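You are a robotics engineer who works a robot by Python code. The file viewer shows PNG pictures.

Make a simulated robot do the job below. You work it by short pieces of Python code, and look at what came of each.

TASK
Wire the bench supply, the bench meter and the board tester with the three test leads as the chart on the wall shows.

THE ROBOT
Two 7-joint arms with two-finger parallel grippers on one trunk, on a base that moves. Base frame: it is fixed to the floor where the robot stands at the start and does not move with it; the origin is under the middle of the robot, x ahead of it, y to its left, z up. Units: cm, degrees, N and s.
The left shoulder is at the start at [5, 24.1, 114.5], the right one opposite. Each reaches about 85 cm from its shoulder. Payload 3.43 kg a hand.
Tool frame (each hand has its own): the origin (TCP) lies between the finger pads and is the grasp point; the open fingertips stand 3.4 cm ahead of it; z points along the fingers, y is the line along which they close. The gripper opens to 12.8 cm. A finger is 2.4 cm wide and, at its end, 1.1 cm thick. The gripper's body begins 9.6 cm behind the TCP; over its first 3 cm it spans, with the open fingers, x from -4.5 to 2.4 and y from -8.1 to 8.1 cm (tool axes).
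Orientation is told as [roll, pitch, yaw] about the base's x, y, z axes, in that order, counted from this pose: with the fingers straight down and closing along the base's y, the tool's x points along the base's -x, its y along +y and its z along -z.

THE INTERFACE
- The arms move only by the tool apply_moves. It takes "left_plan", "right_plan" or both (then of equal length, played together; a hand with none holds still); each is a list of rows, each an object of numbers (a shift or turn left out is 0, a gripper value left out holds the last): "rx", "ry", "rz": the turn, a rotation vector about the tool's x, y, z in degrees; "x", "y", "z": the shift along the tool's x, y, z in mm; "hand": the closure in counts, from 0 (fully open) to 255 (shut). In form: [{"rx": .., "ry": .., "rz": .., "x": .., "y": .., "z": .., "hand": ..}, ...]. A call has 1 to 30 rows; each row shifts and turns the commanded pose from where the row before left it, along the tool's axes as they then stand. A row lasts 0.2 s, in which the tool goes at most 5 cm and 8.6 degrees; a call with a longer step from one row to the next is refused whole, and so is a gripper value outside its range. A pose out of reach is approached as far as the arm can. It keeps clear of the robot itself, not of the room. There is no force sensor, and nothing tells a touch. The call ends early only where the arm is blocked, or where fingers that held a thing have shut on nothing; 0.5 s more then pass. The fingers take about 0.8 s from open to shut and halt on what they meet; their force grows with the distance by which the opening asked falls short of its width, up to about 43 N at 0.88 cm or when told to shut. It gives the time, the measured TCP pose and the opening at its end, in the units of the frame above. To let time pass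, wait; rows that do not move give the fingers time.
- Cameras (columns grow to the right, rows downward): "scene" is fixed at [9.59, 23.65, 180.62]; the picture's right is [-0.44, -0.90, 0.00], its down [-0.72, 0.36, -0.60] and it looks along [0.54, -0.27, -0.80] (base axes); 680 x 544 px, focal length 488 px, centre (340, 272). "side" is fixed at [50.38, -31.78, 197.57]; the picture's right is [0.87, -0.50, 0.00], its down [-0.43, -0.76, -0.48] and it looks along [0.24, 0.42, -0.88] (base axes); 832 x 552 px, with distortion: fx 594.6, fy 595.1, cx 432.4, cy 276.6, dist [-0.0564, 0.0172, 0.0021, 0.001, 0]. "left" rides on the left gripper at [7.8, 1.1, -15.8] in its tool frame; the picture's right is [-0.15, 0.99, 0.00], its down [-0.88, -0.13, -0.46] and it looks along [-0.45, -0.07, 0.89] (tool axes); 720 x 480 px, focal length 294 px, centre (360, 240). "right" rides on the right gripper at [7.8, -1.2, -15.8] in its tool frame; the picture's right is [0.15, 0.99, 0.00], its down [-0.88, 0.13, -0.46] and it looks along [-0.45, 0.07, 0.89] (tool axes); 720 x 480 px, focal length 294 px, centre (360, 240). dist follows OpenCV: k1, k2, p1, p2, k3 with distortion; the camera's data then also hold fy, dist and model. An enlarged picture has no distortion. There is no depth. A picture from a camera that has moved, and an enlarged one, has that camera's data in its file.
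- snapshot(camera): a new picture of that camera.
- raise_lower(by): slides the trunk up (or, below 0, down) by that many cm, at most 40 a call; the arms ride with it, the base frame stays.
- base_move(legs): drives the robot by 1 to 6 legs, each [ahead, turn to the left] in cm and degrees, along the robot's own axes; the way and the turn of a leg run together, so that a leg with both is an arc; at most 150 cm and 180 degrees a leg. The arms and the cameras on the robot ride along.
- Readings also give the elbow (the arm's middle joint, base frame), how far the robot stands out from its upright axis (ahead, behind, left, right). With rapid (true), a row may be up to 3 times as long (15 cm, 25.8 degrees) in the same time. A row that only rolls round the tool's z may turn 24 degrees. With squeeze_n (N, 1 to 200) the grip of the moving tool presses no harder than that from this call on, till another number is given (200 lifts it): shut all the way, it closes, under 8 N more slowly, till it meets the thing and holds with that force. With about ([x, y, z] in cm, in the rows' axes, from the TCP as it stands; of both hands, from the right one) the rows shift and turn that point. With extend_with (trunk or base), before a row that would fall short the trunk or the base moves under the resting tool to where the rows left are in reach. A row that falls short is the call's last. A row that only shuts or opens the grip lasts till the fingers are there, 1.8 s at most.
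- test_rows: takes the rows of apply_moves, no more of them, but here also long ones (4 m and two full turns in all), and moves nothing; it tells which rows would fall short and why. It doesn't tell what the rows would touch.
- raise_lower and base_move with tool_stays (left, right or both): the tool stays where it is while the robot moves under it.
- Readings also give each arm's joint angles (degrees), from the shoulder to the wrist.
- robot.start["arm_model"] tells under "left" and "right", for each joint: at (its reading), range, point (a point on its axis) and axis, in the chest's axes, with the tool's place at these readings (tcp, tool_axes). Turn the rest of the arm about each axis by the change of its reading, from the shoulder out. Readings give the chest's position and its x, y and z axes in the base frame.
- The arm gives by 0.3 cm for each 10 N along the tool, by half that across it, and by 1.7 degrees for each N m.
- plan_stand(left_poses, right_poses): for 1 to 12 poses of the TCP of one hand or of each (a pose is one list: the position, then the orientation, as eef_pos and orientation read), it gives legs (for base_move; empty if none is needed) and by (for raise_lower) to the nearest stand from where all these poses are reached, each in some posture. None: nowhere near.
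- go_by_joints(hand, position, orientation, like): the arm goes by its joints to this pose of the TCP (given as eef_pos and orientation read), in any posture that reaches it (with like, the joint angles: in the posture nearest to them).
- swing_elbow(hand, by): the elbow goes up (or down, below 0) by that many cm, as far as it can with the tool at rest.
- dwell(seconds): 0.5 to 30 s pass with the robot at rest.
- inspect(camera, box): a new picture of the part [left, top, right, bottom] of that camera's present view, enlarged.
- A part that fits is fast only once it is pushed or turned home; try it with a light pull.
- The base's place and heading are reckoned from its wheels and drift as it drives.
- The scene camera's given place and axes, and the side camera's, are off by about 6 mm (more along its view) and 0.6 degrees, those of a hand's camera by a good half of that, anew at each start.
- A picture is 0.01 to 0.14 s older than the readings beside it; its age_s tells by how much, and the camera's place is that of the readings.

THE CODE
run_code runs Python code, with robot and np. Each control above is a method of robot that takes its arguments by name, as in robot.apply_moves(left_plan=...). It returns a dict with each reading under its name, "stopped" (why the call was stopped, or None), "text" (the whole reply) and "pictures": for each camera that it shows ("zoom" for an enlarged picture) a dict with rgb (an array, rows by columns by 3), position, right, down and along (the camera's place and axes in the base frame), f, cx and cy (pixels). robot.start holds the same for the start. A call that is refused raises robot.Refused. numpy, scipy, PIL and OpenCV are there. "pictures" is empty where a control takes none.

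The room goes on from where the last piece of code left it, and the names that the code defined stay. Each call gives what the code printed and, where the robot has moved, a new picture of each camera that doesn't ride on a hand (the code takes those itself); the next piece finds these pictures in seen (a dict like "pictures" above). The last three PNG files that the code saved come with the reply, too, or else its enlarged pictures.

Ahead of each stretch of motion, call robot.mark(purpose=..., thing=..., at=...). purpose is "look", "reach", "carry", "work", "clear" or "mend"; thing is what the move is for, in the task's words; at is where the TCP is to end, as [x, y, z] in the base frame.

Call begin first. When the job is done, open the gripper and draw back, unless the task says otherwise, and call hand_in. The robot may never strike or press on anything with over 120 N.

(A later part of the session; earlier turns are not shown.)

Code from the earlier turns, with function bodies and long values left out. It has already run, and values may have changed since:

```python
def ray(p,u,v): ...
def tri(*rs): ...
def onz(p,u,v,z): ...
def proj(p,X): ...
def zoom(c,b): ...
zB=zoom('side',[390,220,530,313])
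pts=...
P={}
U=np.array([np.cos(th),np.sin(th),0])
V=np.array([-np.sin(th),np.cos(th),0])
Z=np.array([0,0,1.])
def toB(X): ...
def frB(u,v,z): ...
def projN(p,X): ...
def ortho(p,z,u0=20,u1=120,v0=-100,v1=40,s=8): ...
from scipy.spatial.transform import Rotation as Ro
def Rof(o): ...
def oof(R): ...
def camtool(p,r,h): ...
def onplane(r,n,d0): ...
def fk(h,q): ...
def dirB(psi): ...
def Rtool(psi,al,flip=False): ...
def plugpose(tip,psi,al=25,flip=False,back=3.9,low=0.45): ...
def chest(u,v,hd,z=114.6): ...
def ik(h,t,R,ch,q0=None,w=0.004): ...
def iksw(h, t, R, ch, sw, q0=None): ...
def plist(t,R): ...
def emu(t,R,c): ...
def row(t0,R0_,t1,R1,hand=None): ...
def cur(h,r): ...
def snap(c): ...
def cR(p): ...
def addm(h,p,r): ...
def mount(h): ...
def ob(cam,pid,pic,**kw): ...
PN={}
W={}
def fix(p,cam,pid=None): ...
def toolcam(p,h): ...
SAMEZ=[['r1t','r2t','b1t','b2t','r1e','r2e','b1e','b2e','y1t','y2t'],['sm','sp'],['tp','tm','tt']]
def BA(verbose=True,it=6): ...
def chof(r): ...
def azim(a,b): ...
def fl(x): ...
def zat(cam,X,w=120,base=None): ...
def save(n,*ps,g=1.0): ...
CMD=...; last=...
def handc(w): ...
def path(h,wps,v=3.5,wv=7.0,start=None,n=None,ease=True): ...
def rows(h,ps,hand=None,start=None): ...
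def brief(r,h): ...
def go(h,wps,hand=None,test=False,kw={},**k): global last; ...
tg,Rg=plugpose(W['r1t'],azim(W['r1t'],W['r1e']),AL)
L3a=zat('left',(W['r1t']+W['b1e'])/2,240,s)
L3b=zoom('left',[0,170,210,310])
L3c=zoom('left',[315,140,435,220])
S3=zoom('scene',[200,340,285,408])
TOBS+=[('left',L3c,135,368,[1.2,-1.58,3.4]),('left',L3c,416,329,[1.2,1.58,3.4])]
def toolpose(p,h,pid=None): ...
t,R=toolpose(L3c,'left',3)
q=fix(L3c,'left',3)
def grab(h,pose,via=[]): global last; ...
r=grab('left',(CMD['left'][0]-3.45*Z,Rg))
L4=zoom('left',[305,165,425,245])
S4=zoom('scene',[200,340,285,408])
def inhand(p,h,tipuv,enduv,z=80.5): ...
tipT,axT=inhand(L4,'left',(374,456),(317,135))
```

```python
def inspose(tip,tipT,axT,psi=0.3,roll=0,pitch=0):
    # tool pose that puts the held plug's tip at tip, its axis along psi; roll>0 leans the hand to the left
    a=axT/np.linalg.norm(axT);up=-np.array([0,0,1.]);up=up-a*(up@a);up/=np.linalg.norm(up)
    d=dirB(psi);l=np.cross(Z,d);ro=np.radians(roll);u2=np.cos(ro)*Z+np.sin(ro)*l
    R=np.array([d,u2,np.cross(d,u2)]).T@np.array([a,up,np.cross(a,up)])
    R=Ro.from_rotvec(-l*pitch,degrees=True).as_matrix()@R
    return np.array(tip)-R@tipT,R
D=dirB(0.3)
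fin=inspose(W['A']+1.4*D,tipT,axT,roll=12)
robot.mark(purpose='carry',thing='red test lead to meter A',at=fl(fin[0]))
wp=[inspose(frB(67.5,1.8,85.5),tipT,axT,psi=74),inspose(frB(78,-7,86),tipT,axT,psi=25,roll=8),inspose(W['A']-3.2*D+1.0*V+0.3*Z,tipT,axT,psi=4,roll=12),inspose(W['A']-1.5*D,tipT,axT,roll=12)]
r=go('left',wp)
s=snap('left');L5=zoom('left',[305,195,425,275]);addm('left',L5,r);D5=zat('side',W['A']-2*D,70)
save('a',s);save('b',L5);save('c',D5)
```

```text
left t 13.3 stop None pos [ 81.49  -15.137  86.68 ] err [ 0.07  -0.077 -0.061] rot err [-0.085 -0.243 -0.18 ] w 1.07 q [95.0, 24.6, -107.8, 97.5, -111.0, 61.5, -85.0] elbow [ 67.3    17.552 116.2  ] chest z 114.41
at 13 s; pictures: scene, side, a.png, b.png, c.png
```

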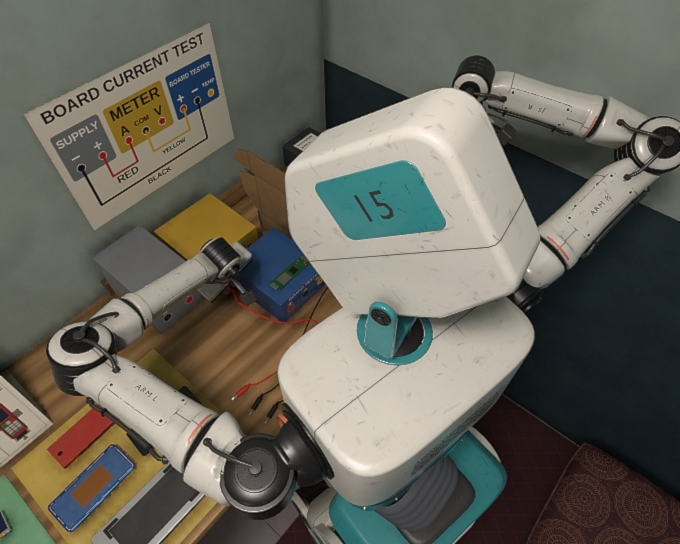

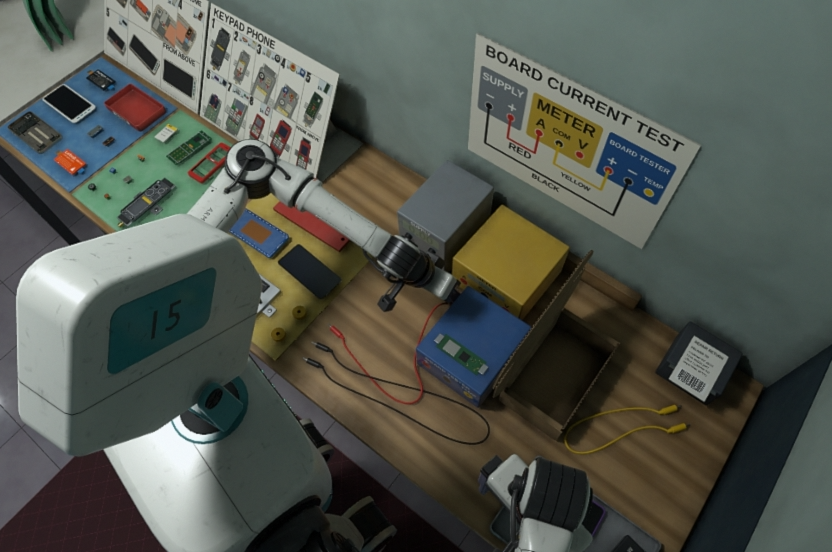

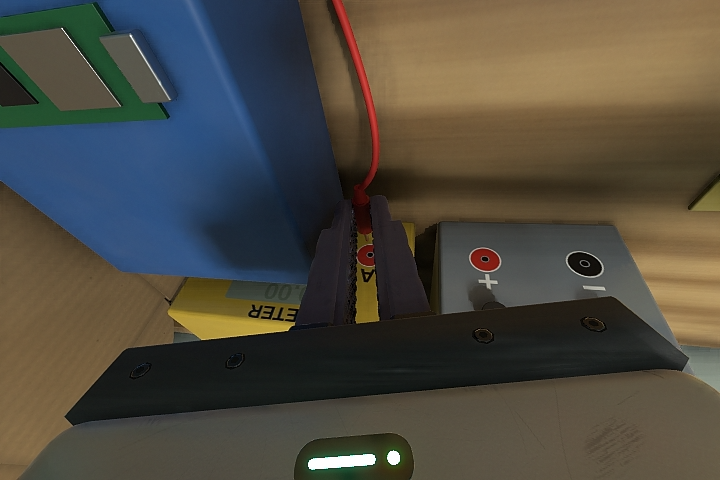

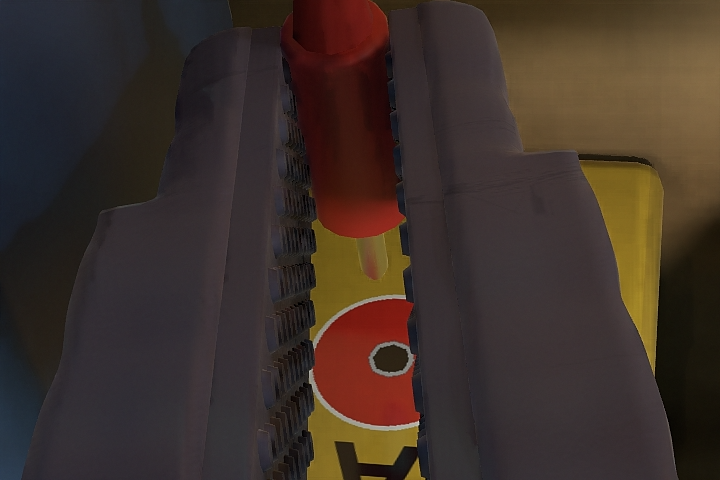

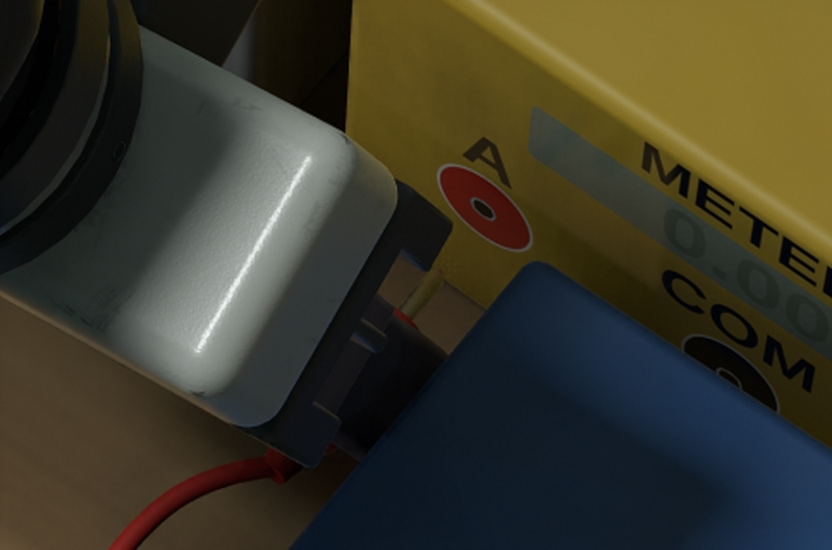

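```python
L5b=zoom('left',[455,215,620,325]);save('a',L5b)
def align(p,h,uv,S,tipT,pid=None):
    t,R=toolpose(p,h,pid);tip=t+R@tipT
    s=onplane(ray(fix(p,h,pid),*uv),D,S@D);print('tip',toB(tip),'socket',toB(s),'delta',toB(s-tip),'tool-cmd',toB(t-CMD[h][0]));return s-tip
dl=align(L5,'left',(391,358),W['A'],tipT)
t,R=toolpose(L5,'left');print(proj(fix(D5,'side'),t+R@tipT),proj(fix(D5,'side'),W['A']))
print(proj(fix(L5b,'left'),W['sp']),proj(fix(L5b,'left'),W['sm']))
print('COM',toB(onplane(ray(fix(D5,'side'),729,380),D,W['A']@D)),toB(onplane(ray(fix(D5,'side'),484,208),D,W['A']@D)))
```

```text
tip [ 85.501 -15.687  83.735] socket [ 86.881 -15.588  83.955] delta [1.38 0.1  0.22] tool-cmd [ 0.116 -0.017 -0.074]
[440.606 262.143] [484.82  207.189]
[127.396 184.898] [562.441 202.841]
COM [ 86.911 -21.169  83.354] [ 86.882 -15.656  83.758]
at 13 s; pictures: a.png
```

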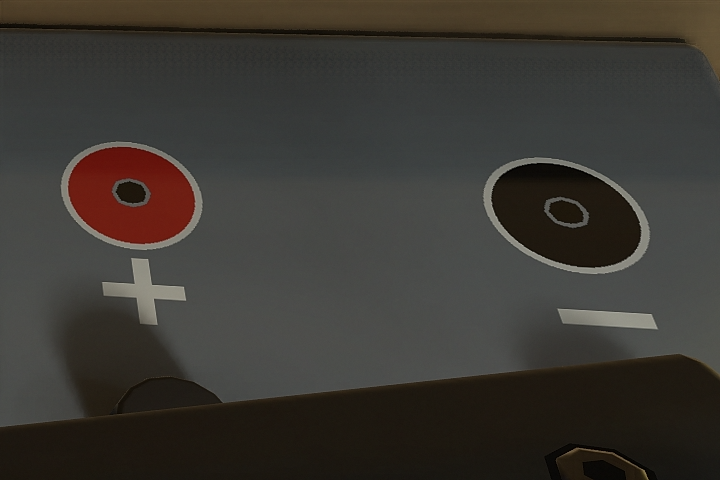

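```python
ob('left',5,L5b,sp=(131.5,193),sm=(566.5,212.5));ob('left',5,L5,A=(391,358));ob('side',None,D5,A=(484,208))
SAMEZ[1]=['sm','sp']
BA(['A','sp','sm','r1t','tp'])
dl=align(L5,'left',(391,358),W['A'],tipT,5)
t,R=toolpose(L5,'left',5);print(proj(fix(D5,'side'),t+R@tipT),proj(fix(D5,'side'),W['A']),PN[('left',5)])
X,e=tri(ray(fix(L5,'left',5),374,276),ray(fix(D5,'side'),438,273));print(toB(X),e,toB(W['A']-X))
```

```text
chi2 35.545073830186105 134
scene [-0.281  0.065  0.47  -0.004  0.359  0.571]
side [-0.11   0.349 -0.186  0.212 -0.308  0.076]
left [-0.216 -0.046  0.429 -0.17   0.157 -0.261]
right [ 0.214  0.014 -0.137 -0.471 -0.07  -0.11 ]
A [ 86.912 -15.63   83.881] [0.073 0.057 0.087]
r1t [65.935  2.078 80.558] [0.048 0.061 0.086]
sm [86.663 -0.784 83.933] [0.063 0.069 0.081]
sp [86.718 -7.169 83.929] [0.065 0.062 0.08 ]
tp [ 66.828 -20.982  83.903] [0.06  0.069 0.104]
[]
tool res 0.05344527349774636
tip [ 85.462 -15.72   83.694] socket [ 86.912 -15.629  83.881] delta [1.45  0.091 0.187] tool-cmd [ 0.078 -0.049 -0.113]
[440.687 270.291] [484.175 207.634] [-0.026 -0.048  0.002  0.023 -0.013 -0.014]
[ 85.37  -15.72   83.758] [0.02, 0.02] [1.542 0.089 0.123]
at 13 s; pictures: none, as the robot has not moved
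```

```python
def shift(h,d,**k): return go(h,[(CMD[h][0]+d,CMD[h][1])],**k)
robot.mark(purpose='work',thing='red test lead into meter A',at=fl(fin[0]))
r=shift('left',1.3*D+0.08*V+0.15*Z,v=0.8)
L6=zoom('left',[305,195,425,275]);D6=zat('side',W['A']-2*D,70);save('a',L6,D6,g=1.4)
```

```text
left t 14.2 stop None pos [ 82.679 -15.012  86.81 ] err [-0.041 -0.039 -0.081] rot err [ 0.116  0.049 -0.247] w 1.07 q [94.9, 24.4, -107.5, 94.9, -109.7, 60.9, -87.6] elbow [ 67.216  17.846 116.4  ] chest z 114.41
at 14 s; pictures: scene, side, a.png
```

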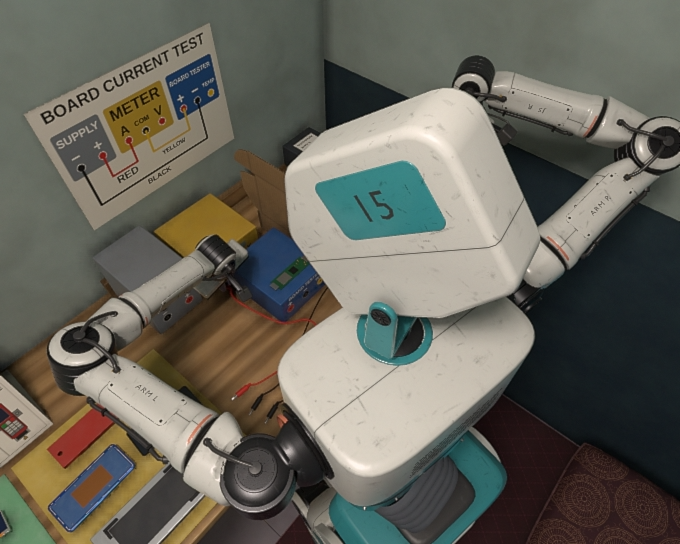

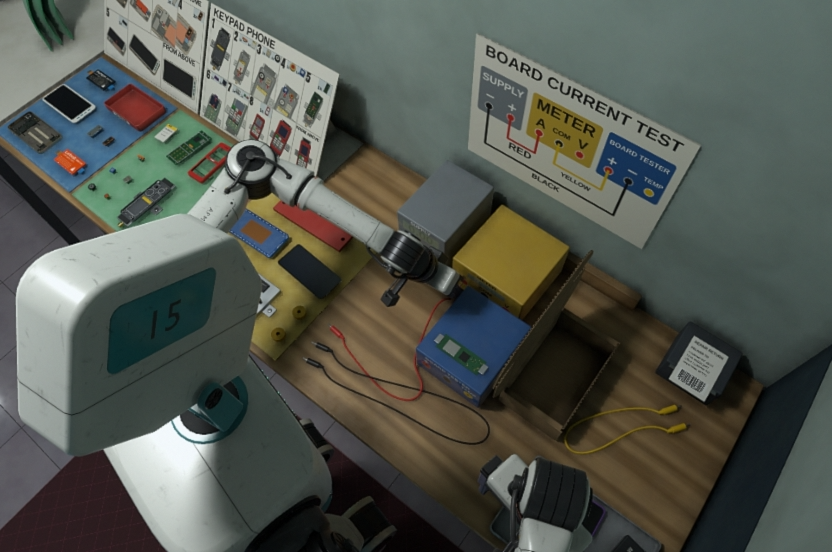

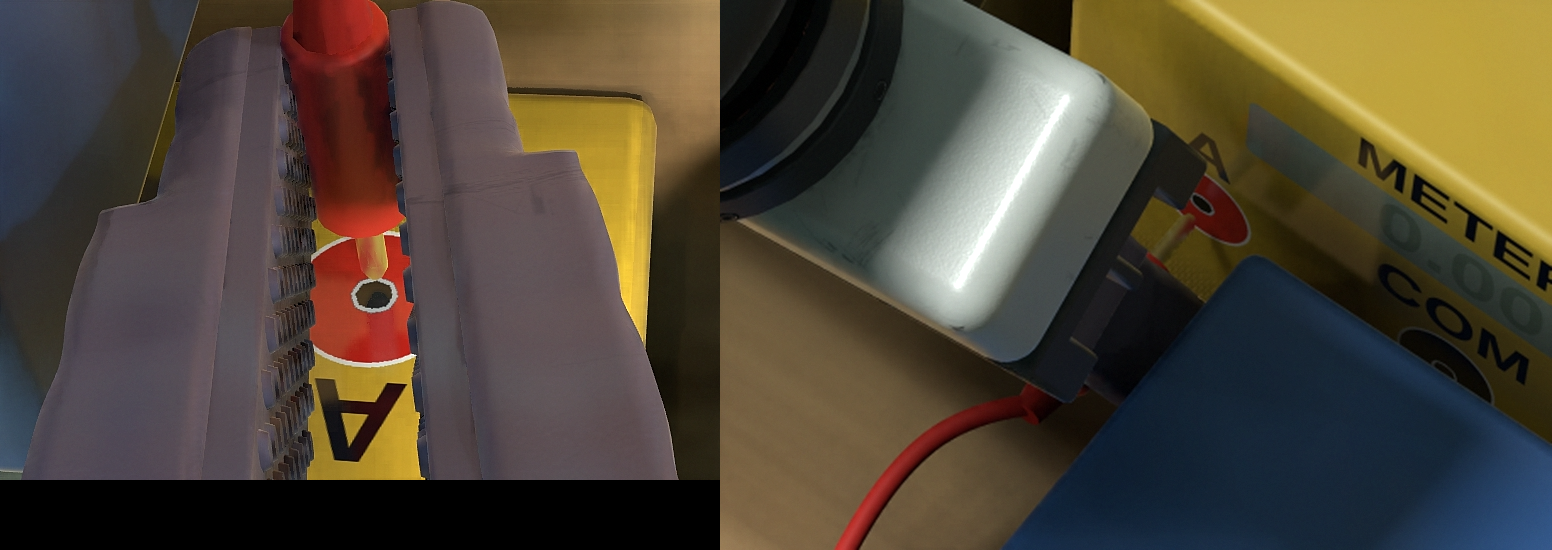

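```python
r=go('left',[(CMD['left'][0]+0.3*D+0.05*Z+0.02*V,CMD['left'][1]),(CMD['left'][0]+1.85*D+0.05*Z+0.02*V,CMD['left'][1])],v=0.4)
L7=zoom('left',[305,195,425,275]);D7=zat('side',W['A']-2*D,70);save('a',L7,D7,g=1.4)
print(toB(toolpose(L7,'left')[0]-CMD['left'][0]))
s=snap('left');save('b',s)
```

```text
left t 15.6 stop None pos [ 83.912 -15.014  86.96 ] err [-0.658 -0.07   0.019] rot err [-0.075  0.892 -0.152] w 1.07 q [94.5, 23.7, -106.8, 90.8, -106.8, 60.5, -92.1] elbow [ 67.306  17.462 116.23 ] chest z 114.31
[-0.546 -0.122  0.076]
at 16 s; pictures: scene, side, a.png, b.png
```

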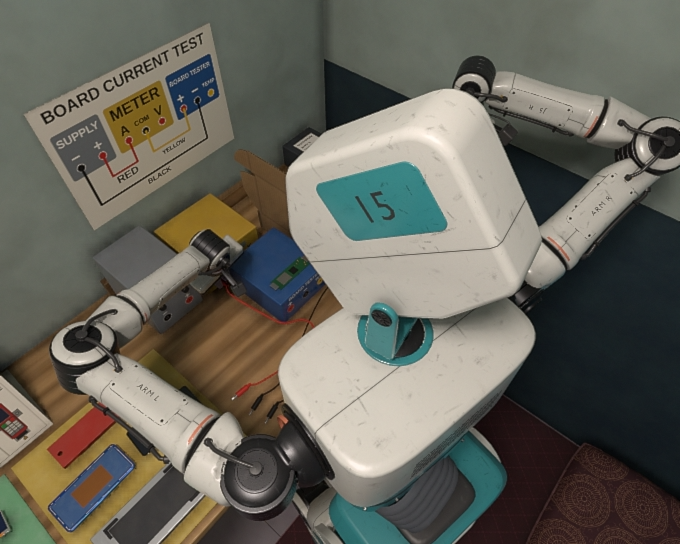

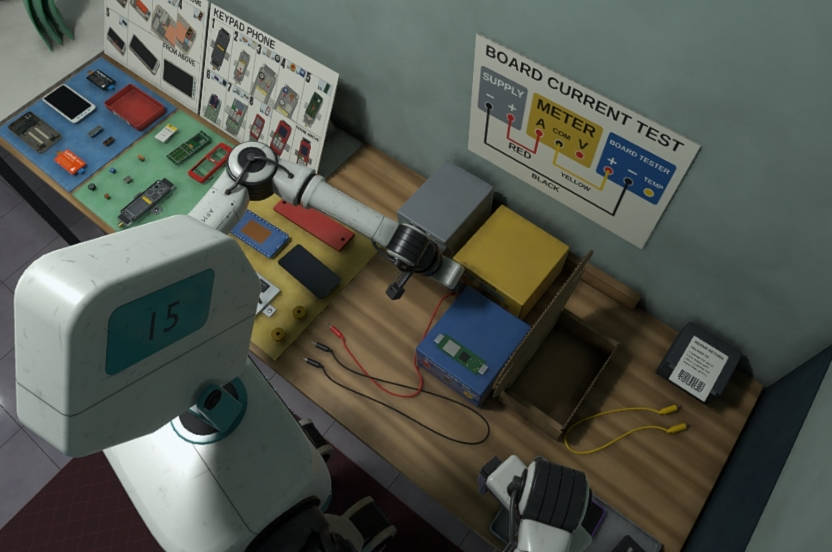

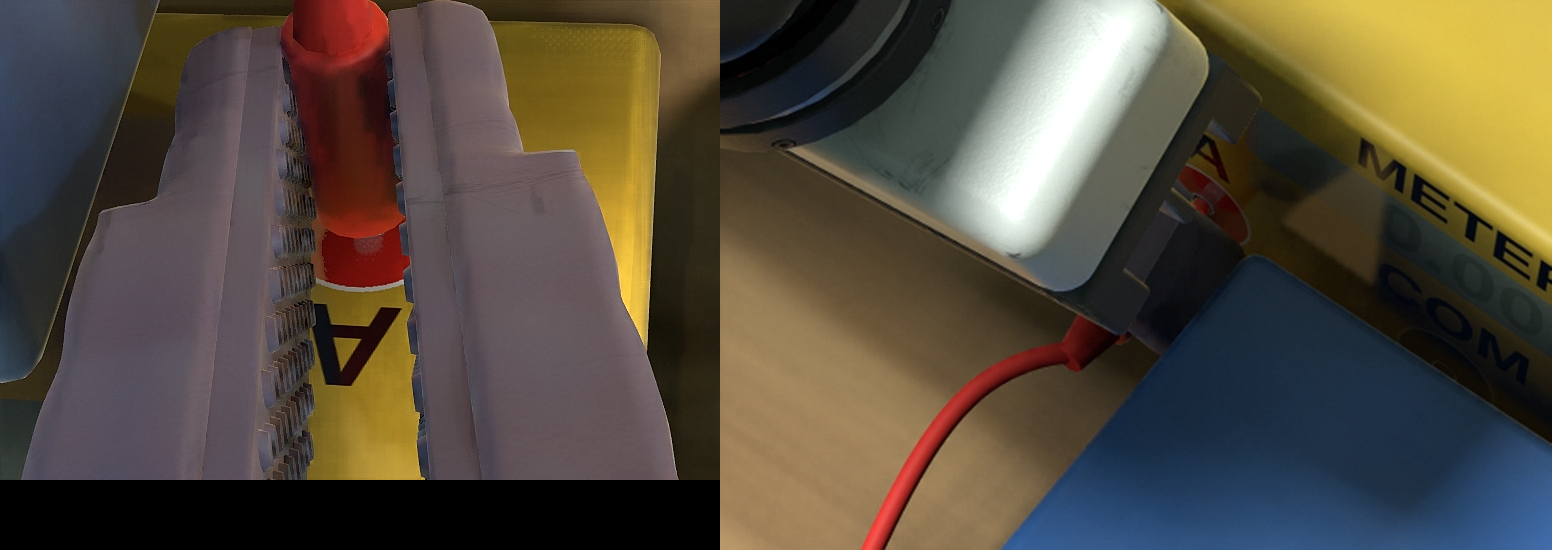

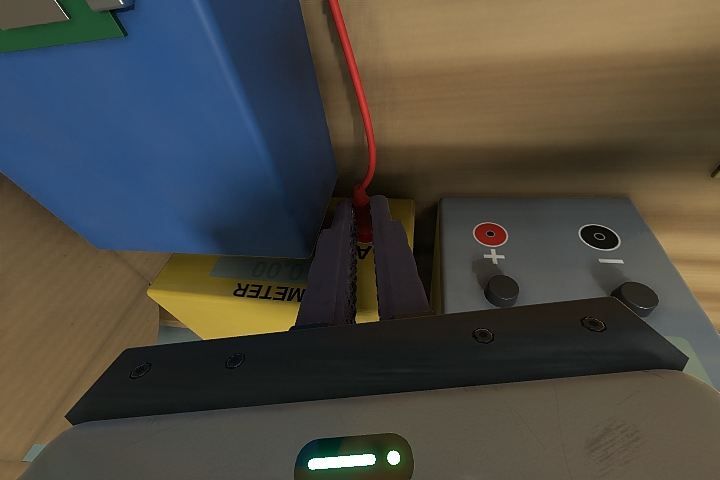

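```python
D7b=zat('side',W['A']-0.5*D,30);L7b=zoom('left',[340,215,400,255]);save('a',L7b,D7b,g=1.6)
# ring radius from the earlier view
q=fix(L5,'left',5)
for uv in[(391,358),(395,430),(392,295),(309,365)]:print(toB(onplane(ray(q,*uv),D,W['A']@D)))
def gap(p,h,uvtop,tipT,axT,rad=1.15):
    # depth of the tip behind the panel, from the ring's top edge in the hand camera
    o,d=ray(toolcam(p,h),*uvtop);up=-np.array([0,0,1.]);up-=axT*(up@axT);up/=np.linalg.norm(up)
    X=onplane((o,d),up,tipT@up+rad);return (tipT-X)@axT
print(gap(L6,'left',(382,366),tipT,axT),gap(L7,'left',(372,291),tipT,axT))
print(last['text'])
```

```text
[ 86.912 -15.629  83.881]
[ 86.911 -15.426  85.017]
[ 86.912 -15.757  82.821]
[ 86.917 -16.699  84.058]
-0.3627224627712598 1.0818713907069566
t: 15.6
left_eef_pos: [83.27, 18.24, 86.96]
left_orientation: [-12.8, -20.6, 27.5]
left_gripper_width: 1.07
left_joint angles: [94.5, 23.7, -106.8, 90.8, -106.8, 60.5, -92.1]
left_elbow: [55.5, 41.89, 116.23]
right_eef_pos: [65.31, -29.45, 111.0]
right_orientation: [0.0, -0.2, 11.2]
right_gripper_width: 12.78
right_joint angles: [11.5, 118.9, 13.5, 118.8, -52.5, 96.7, -148.4]
right_elbow: [42.29, -48.44, 129.88]
left joints allow a turn about the tool's z of: [80.0, -300.0]
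trunk travel left (down, up): [-31.6, 8.5]
robot x, y, heading: [28.71, 0.92, 11.2]
stands out: [59.5, 28.0, 41.5, 58.4]
chest position: [28.76, 0.96, 114.31]
chest axes: [[0.9809, 0.1946, 0.0014], [-0.1946, 0.9809, 0.0], [-0.0014, -0.0003, 1.0]]
at 16 s; pictures: a.png
```

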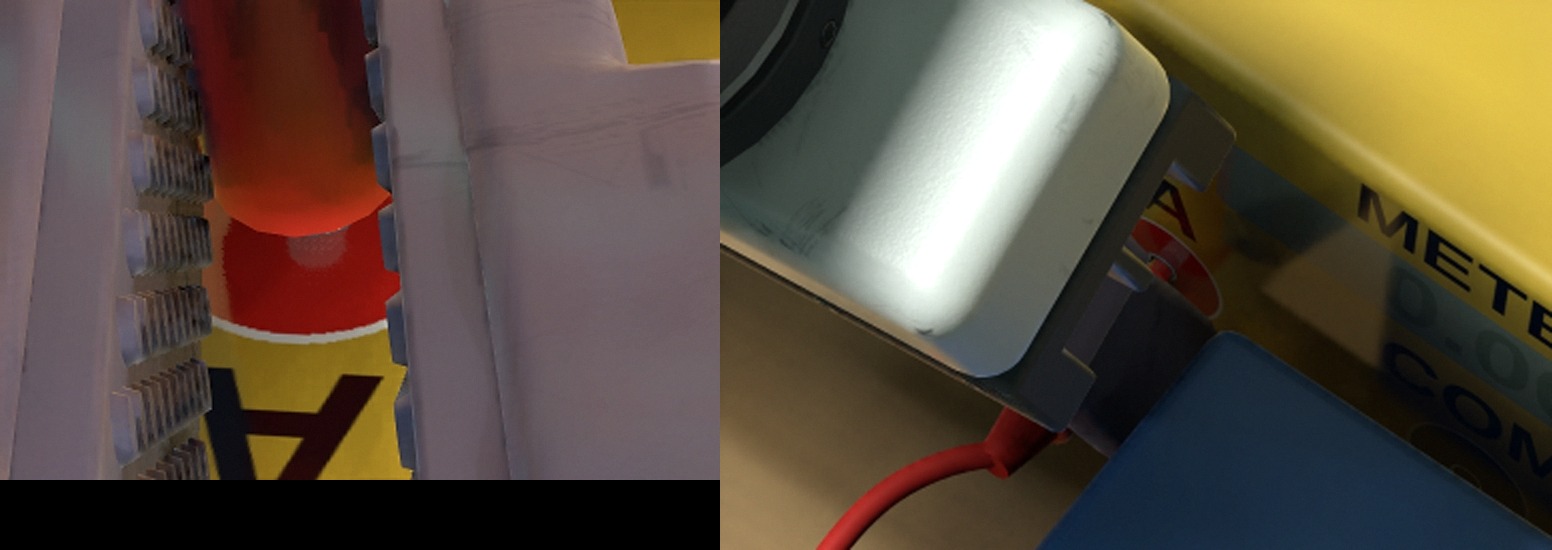

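```python
r=shift('left',0.5*D,v=0.25,ease=False)
L8=zoom('left',[305,195,425,275]);D8=zat('side',W['A']-2*D,70);save('a',L8,D8,g=1.4)
print(toB(toolpose(L8,'left')[0]-CMD['left'][0]),r['chest position'])
```

```text
left t 16.2 stop None pos [ 84.382 -15.004  87.02 ] err [-0.688 -0.062  0.079] rot err [-0.103  0.933  0.03 ] w 1.07 q [94.4, 23.5, -106.7, 89.9, -106.3, 60.4, -93.1] elbow [ 67.636  17.293 115.78 ] chest z 114.31
[-0.717 -0.016  0.079] [28.75, 0.95, 114.31]
at 16 s; pictures: scene, side, a.png
```

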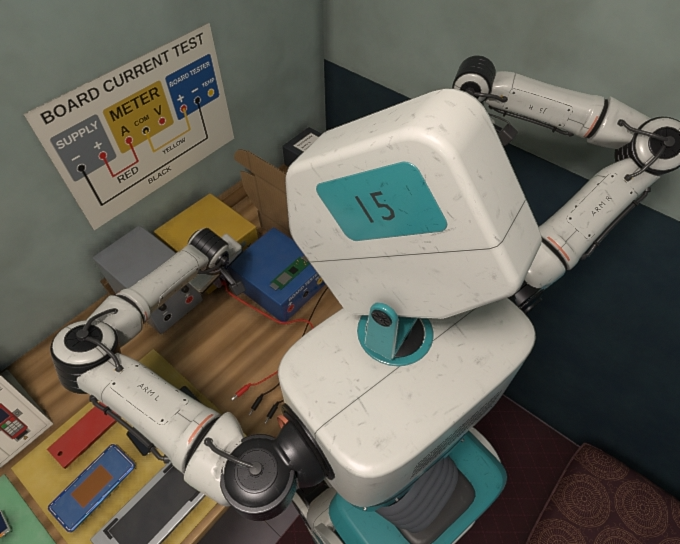

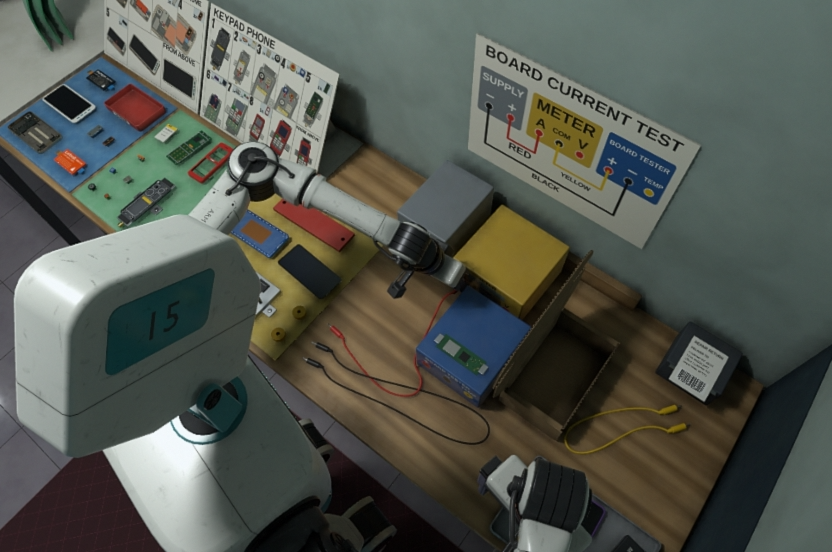

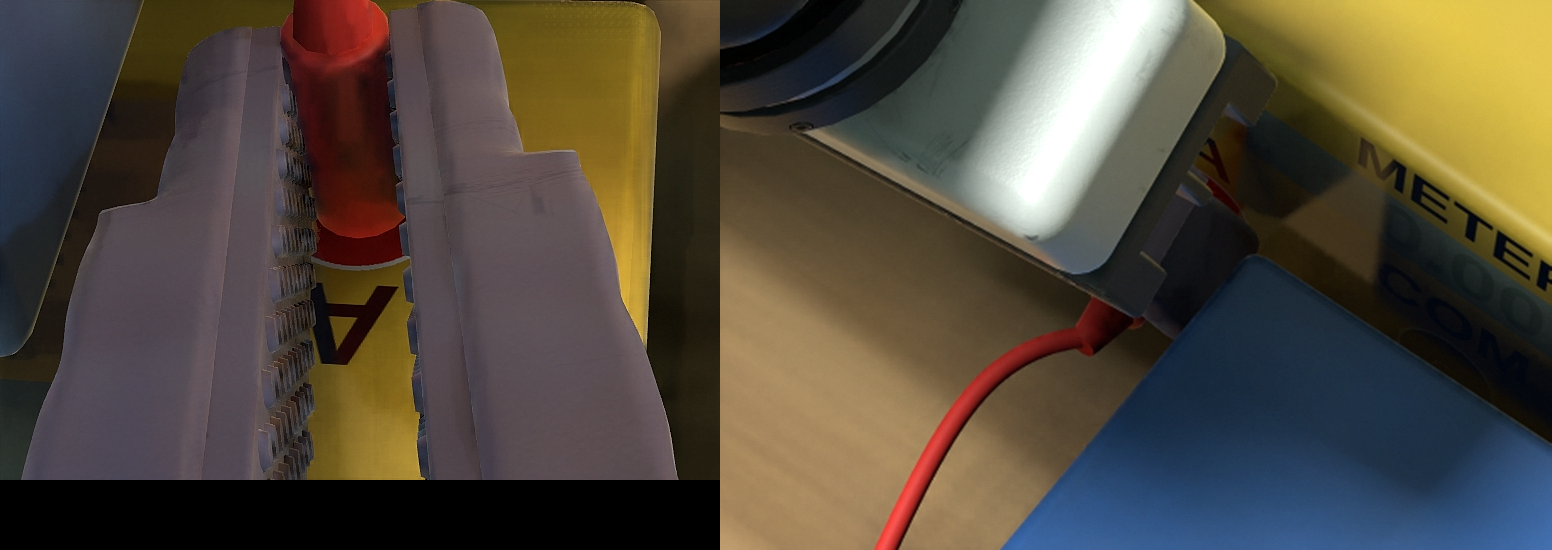

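```python
print(gap(L8,'left',(369,271),tipT,axT))
r=shift('left',0.25*D,v=0.25,ease=False)
L9=zoom('left',[335,205,395,245])
print(toB(toolpose(L9,'left')[0]-CMD['left'][0]),r['chest position'])
r=shift('left',-1.15*D,v=0.5,ease=False)
L10=zoom('left',[335,205,395,245])
print(toB(toolpose(L10,'left')[0]-CMD['left'][0]),r['chest position'])
save('a',L9,L10,g=1.4)
```

```text
1.443607669726267
left t 16.7 stop None pos [ 84.391 -15.007  87.03 ] err [-0.929 -0.067  0.089] rot err [-0.204  1.129 -0.013] w 1.07 q [94.3, 23.4, -106.6, 89.5, -106.0, 60.5, -93.5] elbow [ 67.386  17.289 115.99 ] chest z 114.31
[-0.881 -0.064 -0.004] [28.73, 0.95, 114.31]
left t 17.5 stop None pos [ 84.381 -15.057  86.91 ] err [ 0.211 -0.111 -0.031] rot err [ 0.189 -0.104 -0.021] w 1.07 q [94.4, 24.0, -106.9, 91.4, -108.2, 60.2, -91.1] elbow [ 67.067  17.486 116.14 ] chest z 114.39
[ 0.195 -0.003  0.048] [28.88, 0.92, 114.39]
at 18 s; pictures: scene, side, a.png
```

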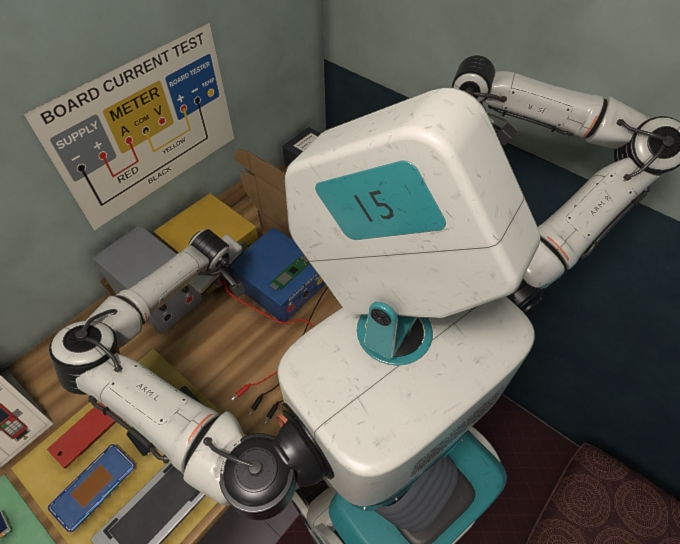

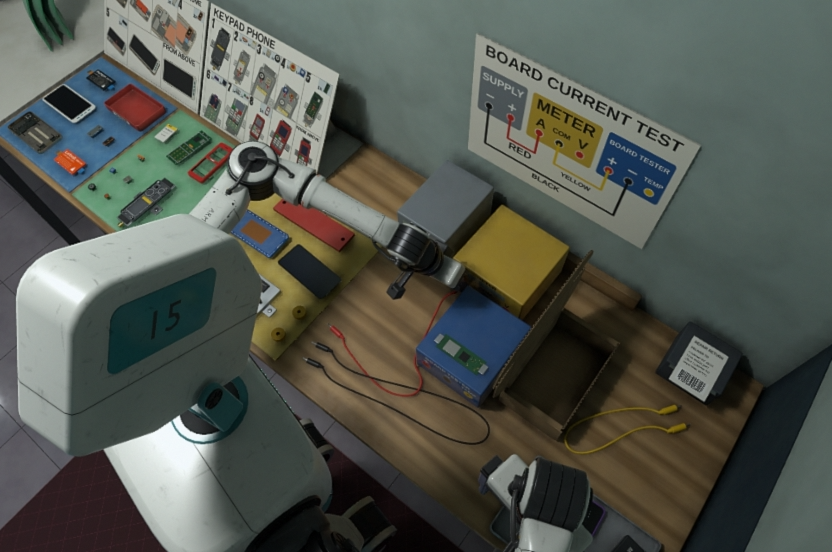

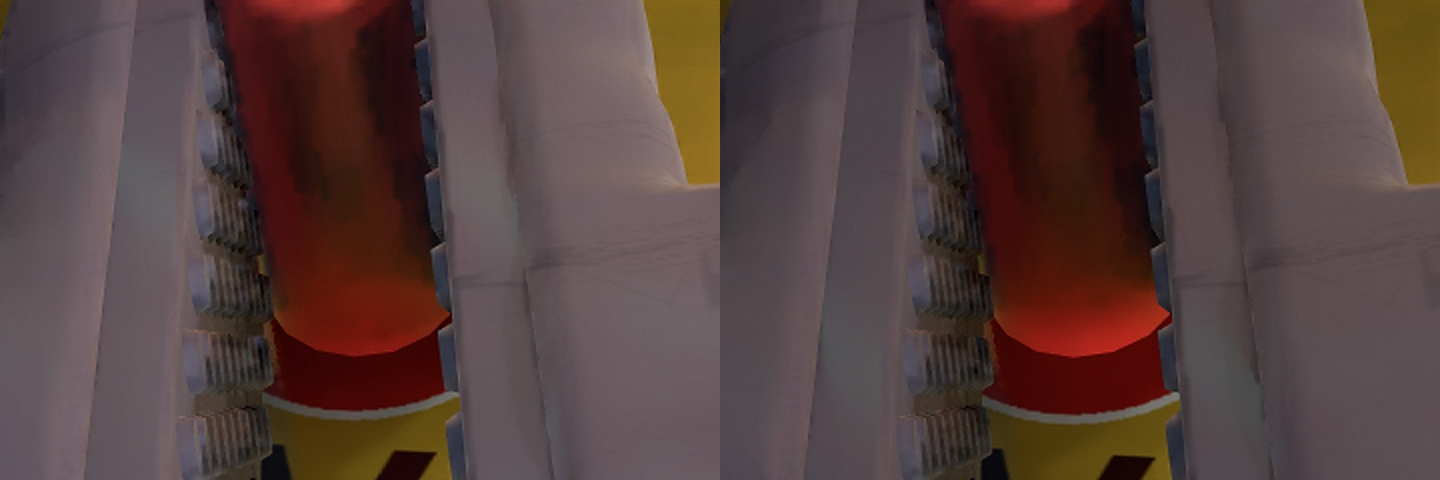

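```python
def release(h,wps,w=2.1,up=4.0,w2=None,**k):
    global last
    t,R=CMD[h];ps=path(h,[(t-up*R[:,2],R)]+wps,**k);rs=[{'hand':handc(w)}]+rows(h,ps,None if w2 is None else {3:w2})
    tr=robot.test_rows(**{h+'_plan':rs})['text']
    if 'every row' not in tr: print('TEST',tr);return None
    robot.mark(purpose='clear',thing=THING[0],at=fl(t-up*R[:,2]))
    r=robot.apply_moves(**{h+'_plan':rs[:1]});print('opened',r[h+'_gripper_width'],r['stopped'])
    if NEXT: robot.mark(**NEXT)
    r=robot.apply_moves(**{h+'_plan':rs[1:]});last=r;CMD[h]=ps[-1];brief(r,h);return r
E=zoom('side',[280,295,420,388]);save('b',E)
print(proj(fix(E,'side'),W['b1t']),proj(fix(E,'side'),W['b1e']))
ZP=80.52
def grasppose(tip,end,al=22,flip=False):
    tip=np.array(tip);tip[2]=ZP
    return plugpose(tip,azim(tip,end),al,flip,back=3.97,low=0.42)
tg,Rg=grasppose(W['b1t'],W['b1e']);print(toB(tg))
THING=['red test lead'];NEXT=dict(purpose='reach',thing='black test lead, first plug',at=fl(tg))
r=release('left',[(frB(76,-10,93),Rtool(28,20)),(tg+6*Z+2*U,Rtool(95,22)),(tg+3*Z,Rg)],w2=3.0)
s=snap('left');L11=zoom('left',[300,130,480,250]);save('a',s,L11)
```

```text
[189.042 278.065] [313.804 333.294]
[57.722 -1.72  83.702]
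opened 2.16 None
left t 22.4 stop None pos [57.873 -1.783 86.62 ] err [ 0.152 -0.063 -0.082] rot err [ 0.017 -0.2   -0.205] w 2.94 q [98.8, 23.1, -110.8, 121.8, -80.6, 90.2, 30.2] elbow [ 67.255  16.975 118.38 ] chest z 114.44
at 22 s; pictures: scene, side, b.png, a.png
```

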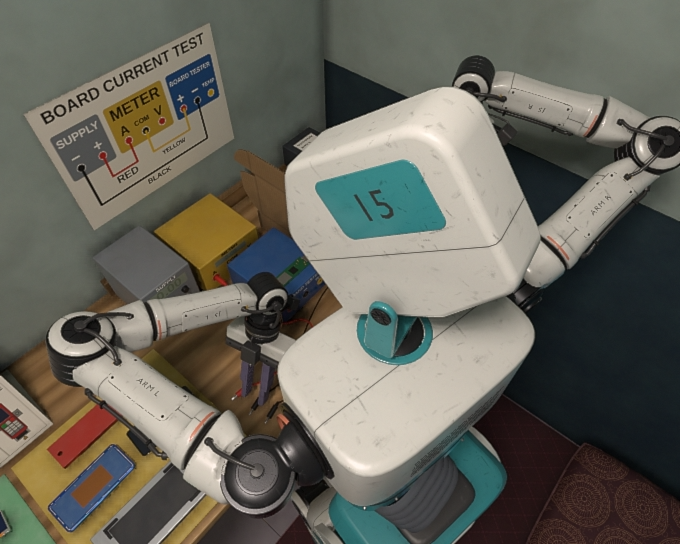

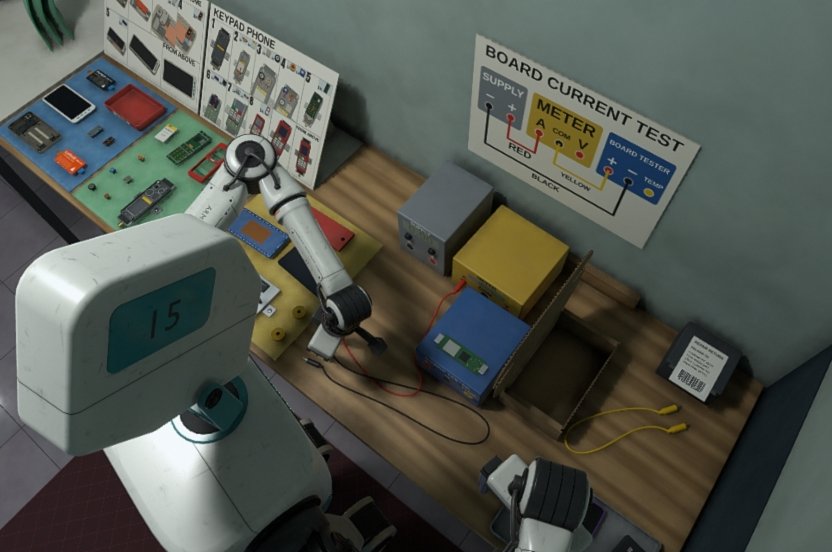

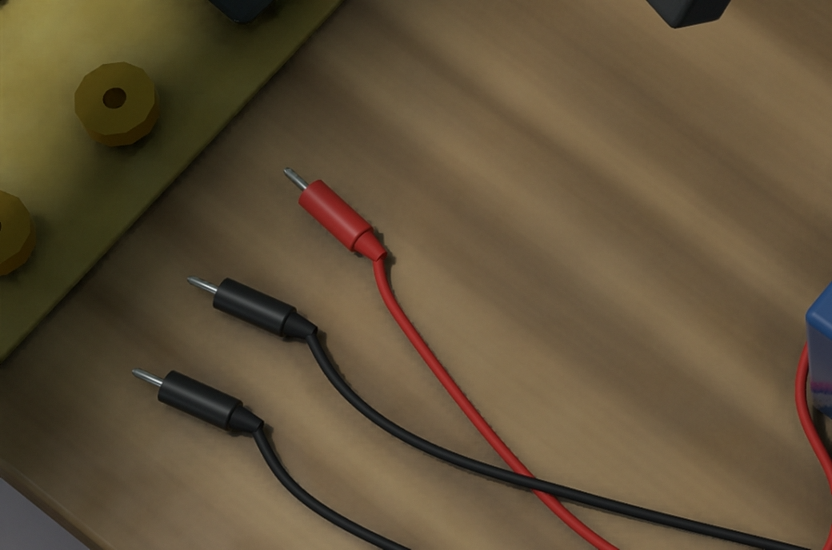

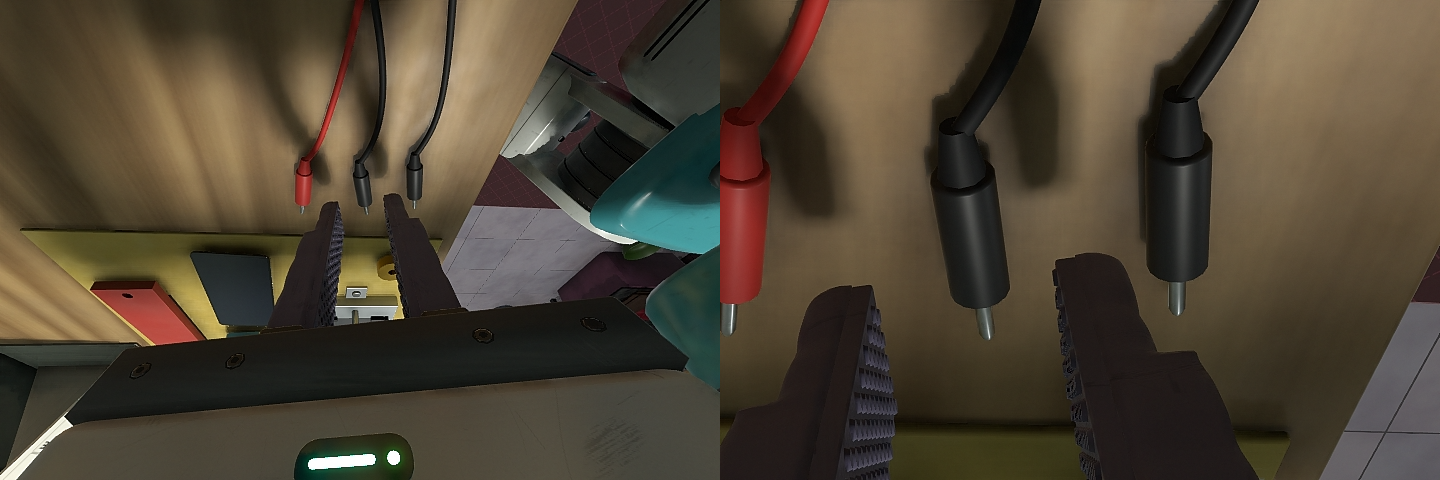

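```python
def refine(p,h,tipuv,enduv,al=22,flip=False):
    q=fix(p,h);t,R=toolpose(p,h);a=onz(q,*tipuv,ZP);b=onz(q,*enduv,ZP)
    g=grasppose(a,b,al,flip);err=t-CMD[h][0]
    print('tip',toB(a),'end',toB(b),'len',np.linalg.norm(a-b),'az',azim(a,b),'tool err',toB(err),'grasp',toB(g[0]))
    return g[0]-err*np.array([1,1,0]),g[1]
g=refine(L11,'left',(269,336),(234,126))
r=grab('left',g)
L12=zoom('left',[305,165,425,245]);addm('left',L12,r);S12=zat('scene',W['b1t'],80)
save('a',L12,S12,g=1.3)
```

```text
tip [56.724  2.3   80.52 ] end [57.936 -2.706 80.52 ] len 5.150172138012284 az 103.60480971667137 tool err [ 0.103  0.001 -0.113] grasp [57.696 -1.715 83.702]
left t 23.8 stop None pos [57.691 -1.751 83.78 ] err [ 0.098 -0.035  0.078] rot err [ 0.127 -0.2   -0.181] w 1.04 q [95.4, 22.1, -113.3, 120.3, -84.6, 88.0, 31.0] elbow [ 67.106  16.3   116.65 ] chest z 114.44
at 24 s; pictures: scene, side, a.png
```

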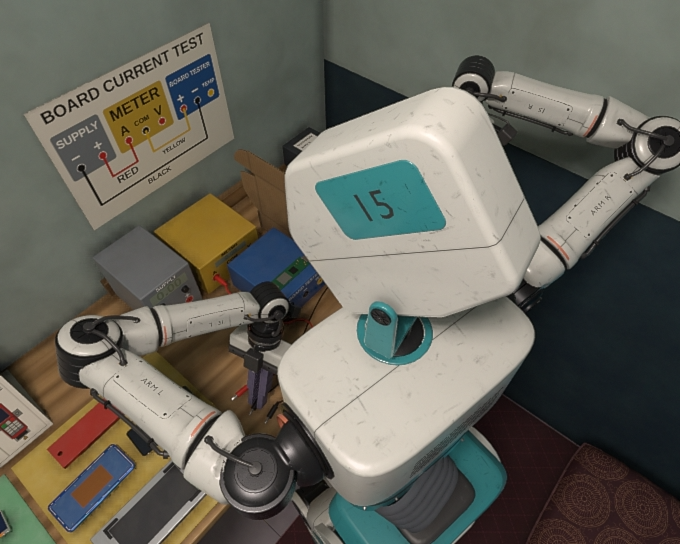

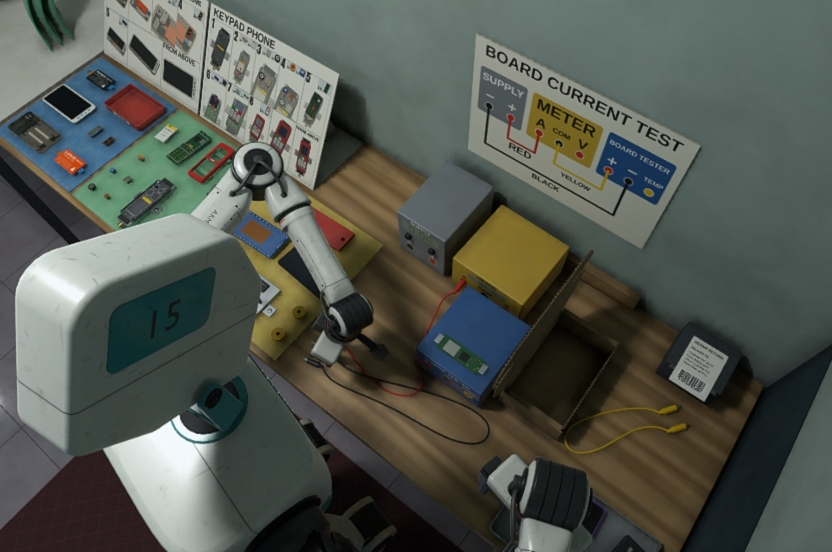

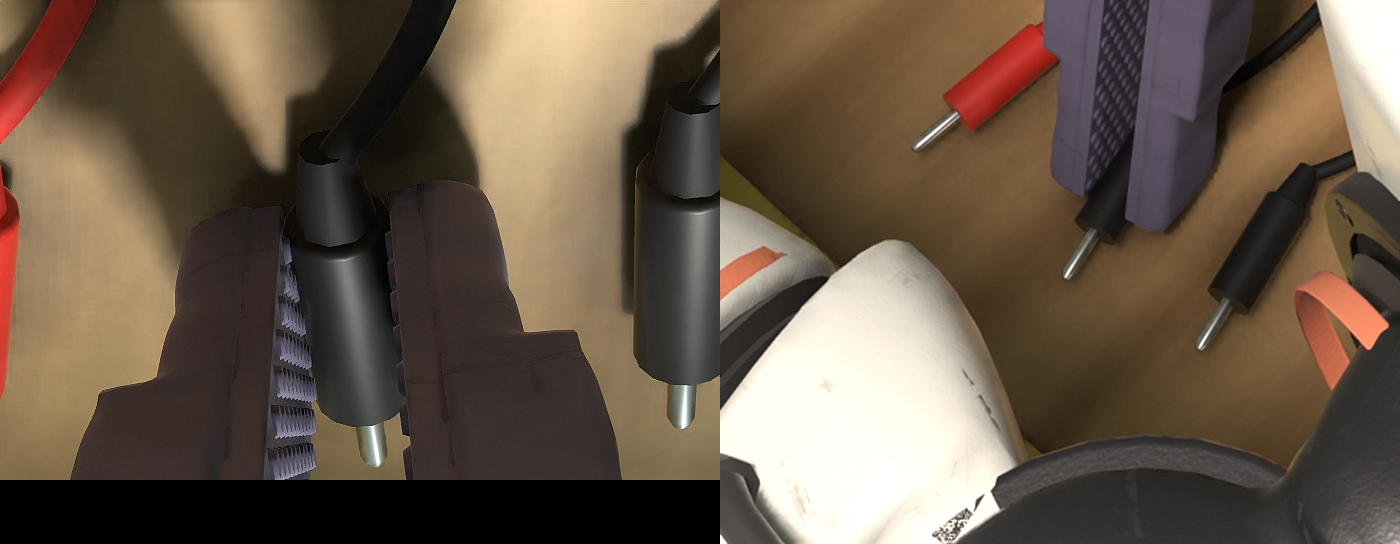

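```python
tipT,axT=inhand(L12,'left',(374,463),(319,146),ZP);print(tipT,axT)
print(toB(onz(fix(L12,'left'),681,426,ZP)),toB(W['b2t']))
X,e=tri(ray(fix(L12,'left'),374,463),ray(fix(S12,'scene'),348,277));print(toB(X),e)
fin=inspose(W['sm']+1.45*D,tipT,axT)
robot.mark(purpose='carry',thing='black test lead to supply minus',at=fl(fin[0]))
wp=[inspose(frB(59,2.4,86),tipT,axT,psi=92),inspose(frB(74,1.5,86.5),tipT,axT,psi=35),inspose(W['sm']-3.2*D+0.3*Z,tipT,axT,psi=4),inspose(W['sm']-0.7*D+0.1*Z,tipT,axT)]
r=go('left',wp)
L13=zoom('left',[305,195,425,275]);addm('left',L13,r);D13=zat('side',W['sm']-2*D,70)
save('a',L13,D13,g=1.3)
```

```text
tool [57.708 -1.891 83.743] tip [56.718  2.37  80.52 ] end [57.959 -2.748 80.52 ] len 5.266439315993866 az 103.6332419293779
[-2.835 -0.045  4.636] [-0.926 -0.002  0.377]
[52.898  1.471 80.52 ] [53.012  1.393 80.538]
[56.738  2.229 80.637] [0.01, 0.01]
left t 27.5 stop None pos [81.683 -0.745 87.29 ] err [0.094 0.024 0.033] rot err [-0.238 -0.429  0.002] w 1.03 q [103.4, 40.2, -117.0, 108.7, -109.8, 66.4, -93.8] elbow [ 64.054  26.31  119.18 ] chest z 114.49
at 27 s; pictures: scene, side, a.png
```

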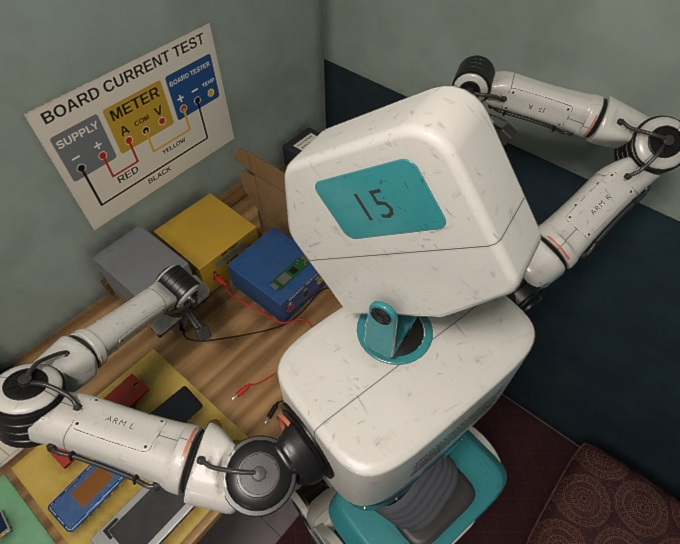

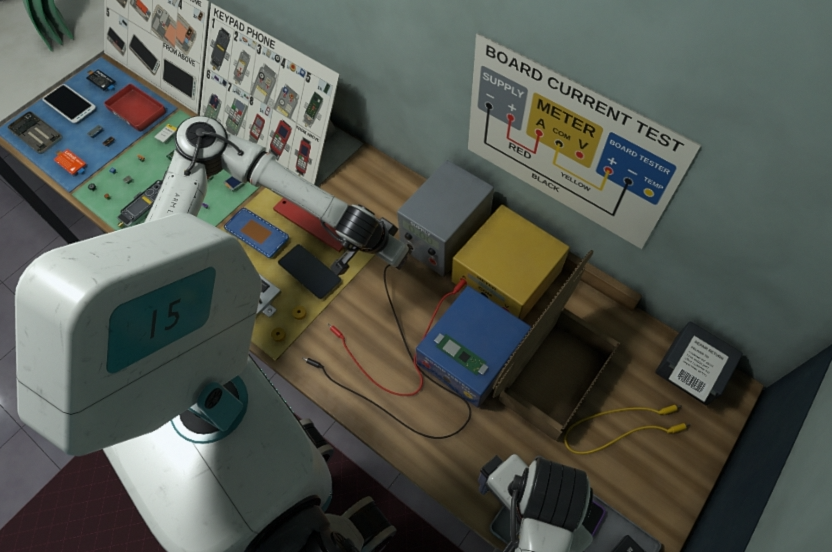

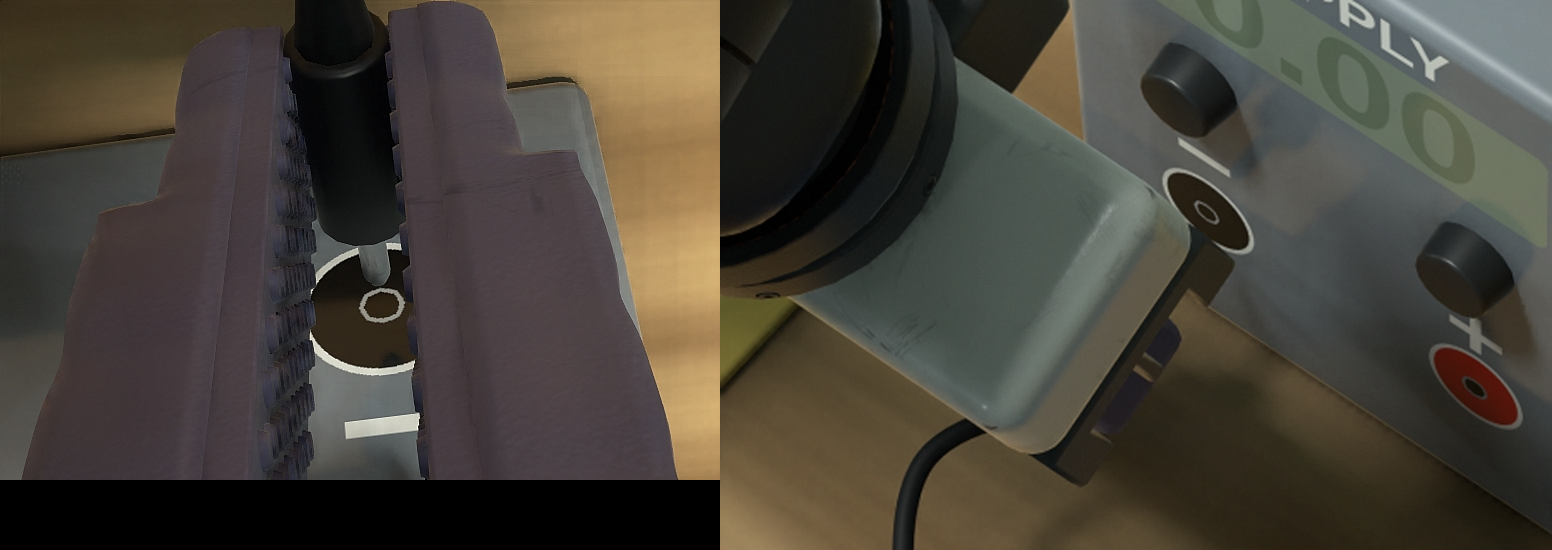

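```python
def tipfrom(p,h,uv,drop,al=22,flip=False):
    a=np.radians(al);dn=np.array([np.sin(a)*(-1 if flip else 1),0,np.cos(a)])
    return onplane(ray(toolcam(p,h),*uv),dn,drop),np.array([-np.cos(a)*(-1 if flip else 1),0,np.sin(a)])
tipT,axT=tipfrom(L13,'left',(375,283),3.11);print(tipT,axT)
dl=align(L13,'left',(382,305),W['sm'],tipT)
s=snap('left');L13b=zoom('left',[140,200,320,320]);save('a',s,L13b)
print(proj(fix(L13b,'left'),W['sp']))
```

```text
[-2.737 -0.029  4.46 ] [-0.927  0.     0.375]
tip [85.941 -0.783 84.217] socket [86.663 -0.75  84.001] delta [ 0.723  0.033 -0.216] tool-cmd [ 0.117 -0.025  0.035]
[596.537 221.124]
at 27 s; pictures: a.png
```

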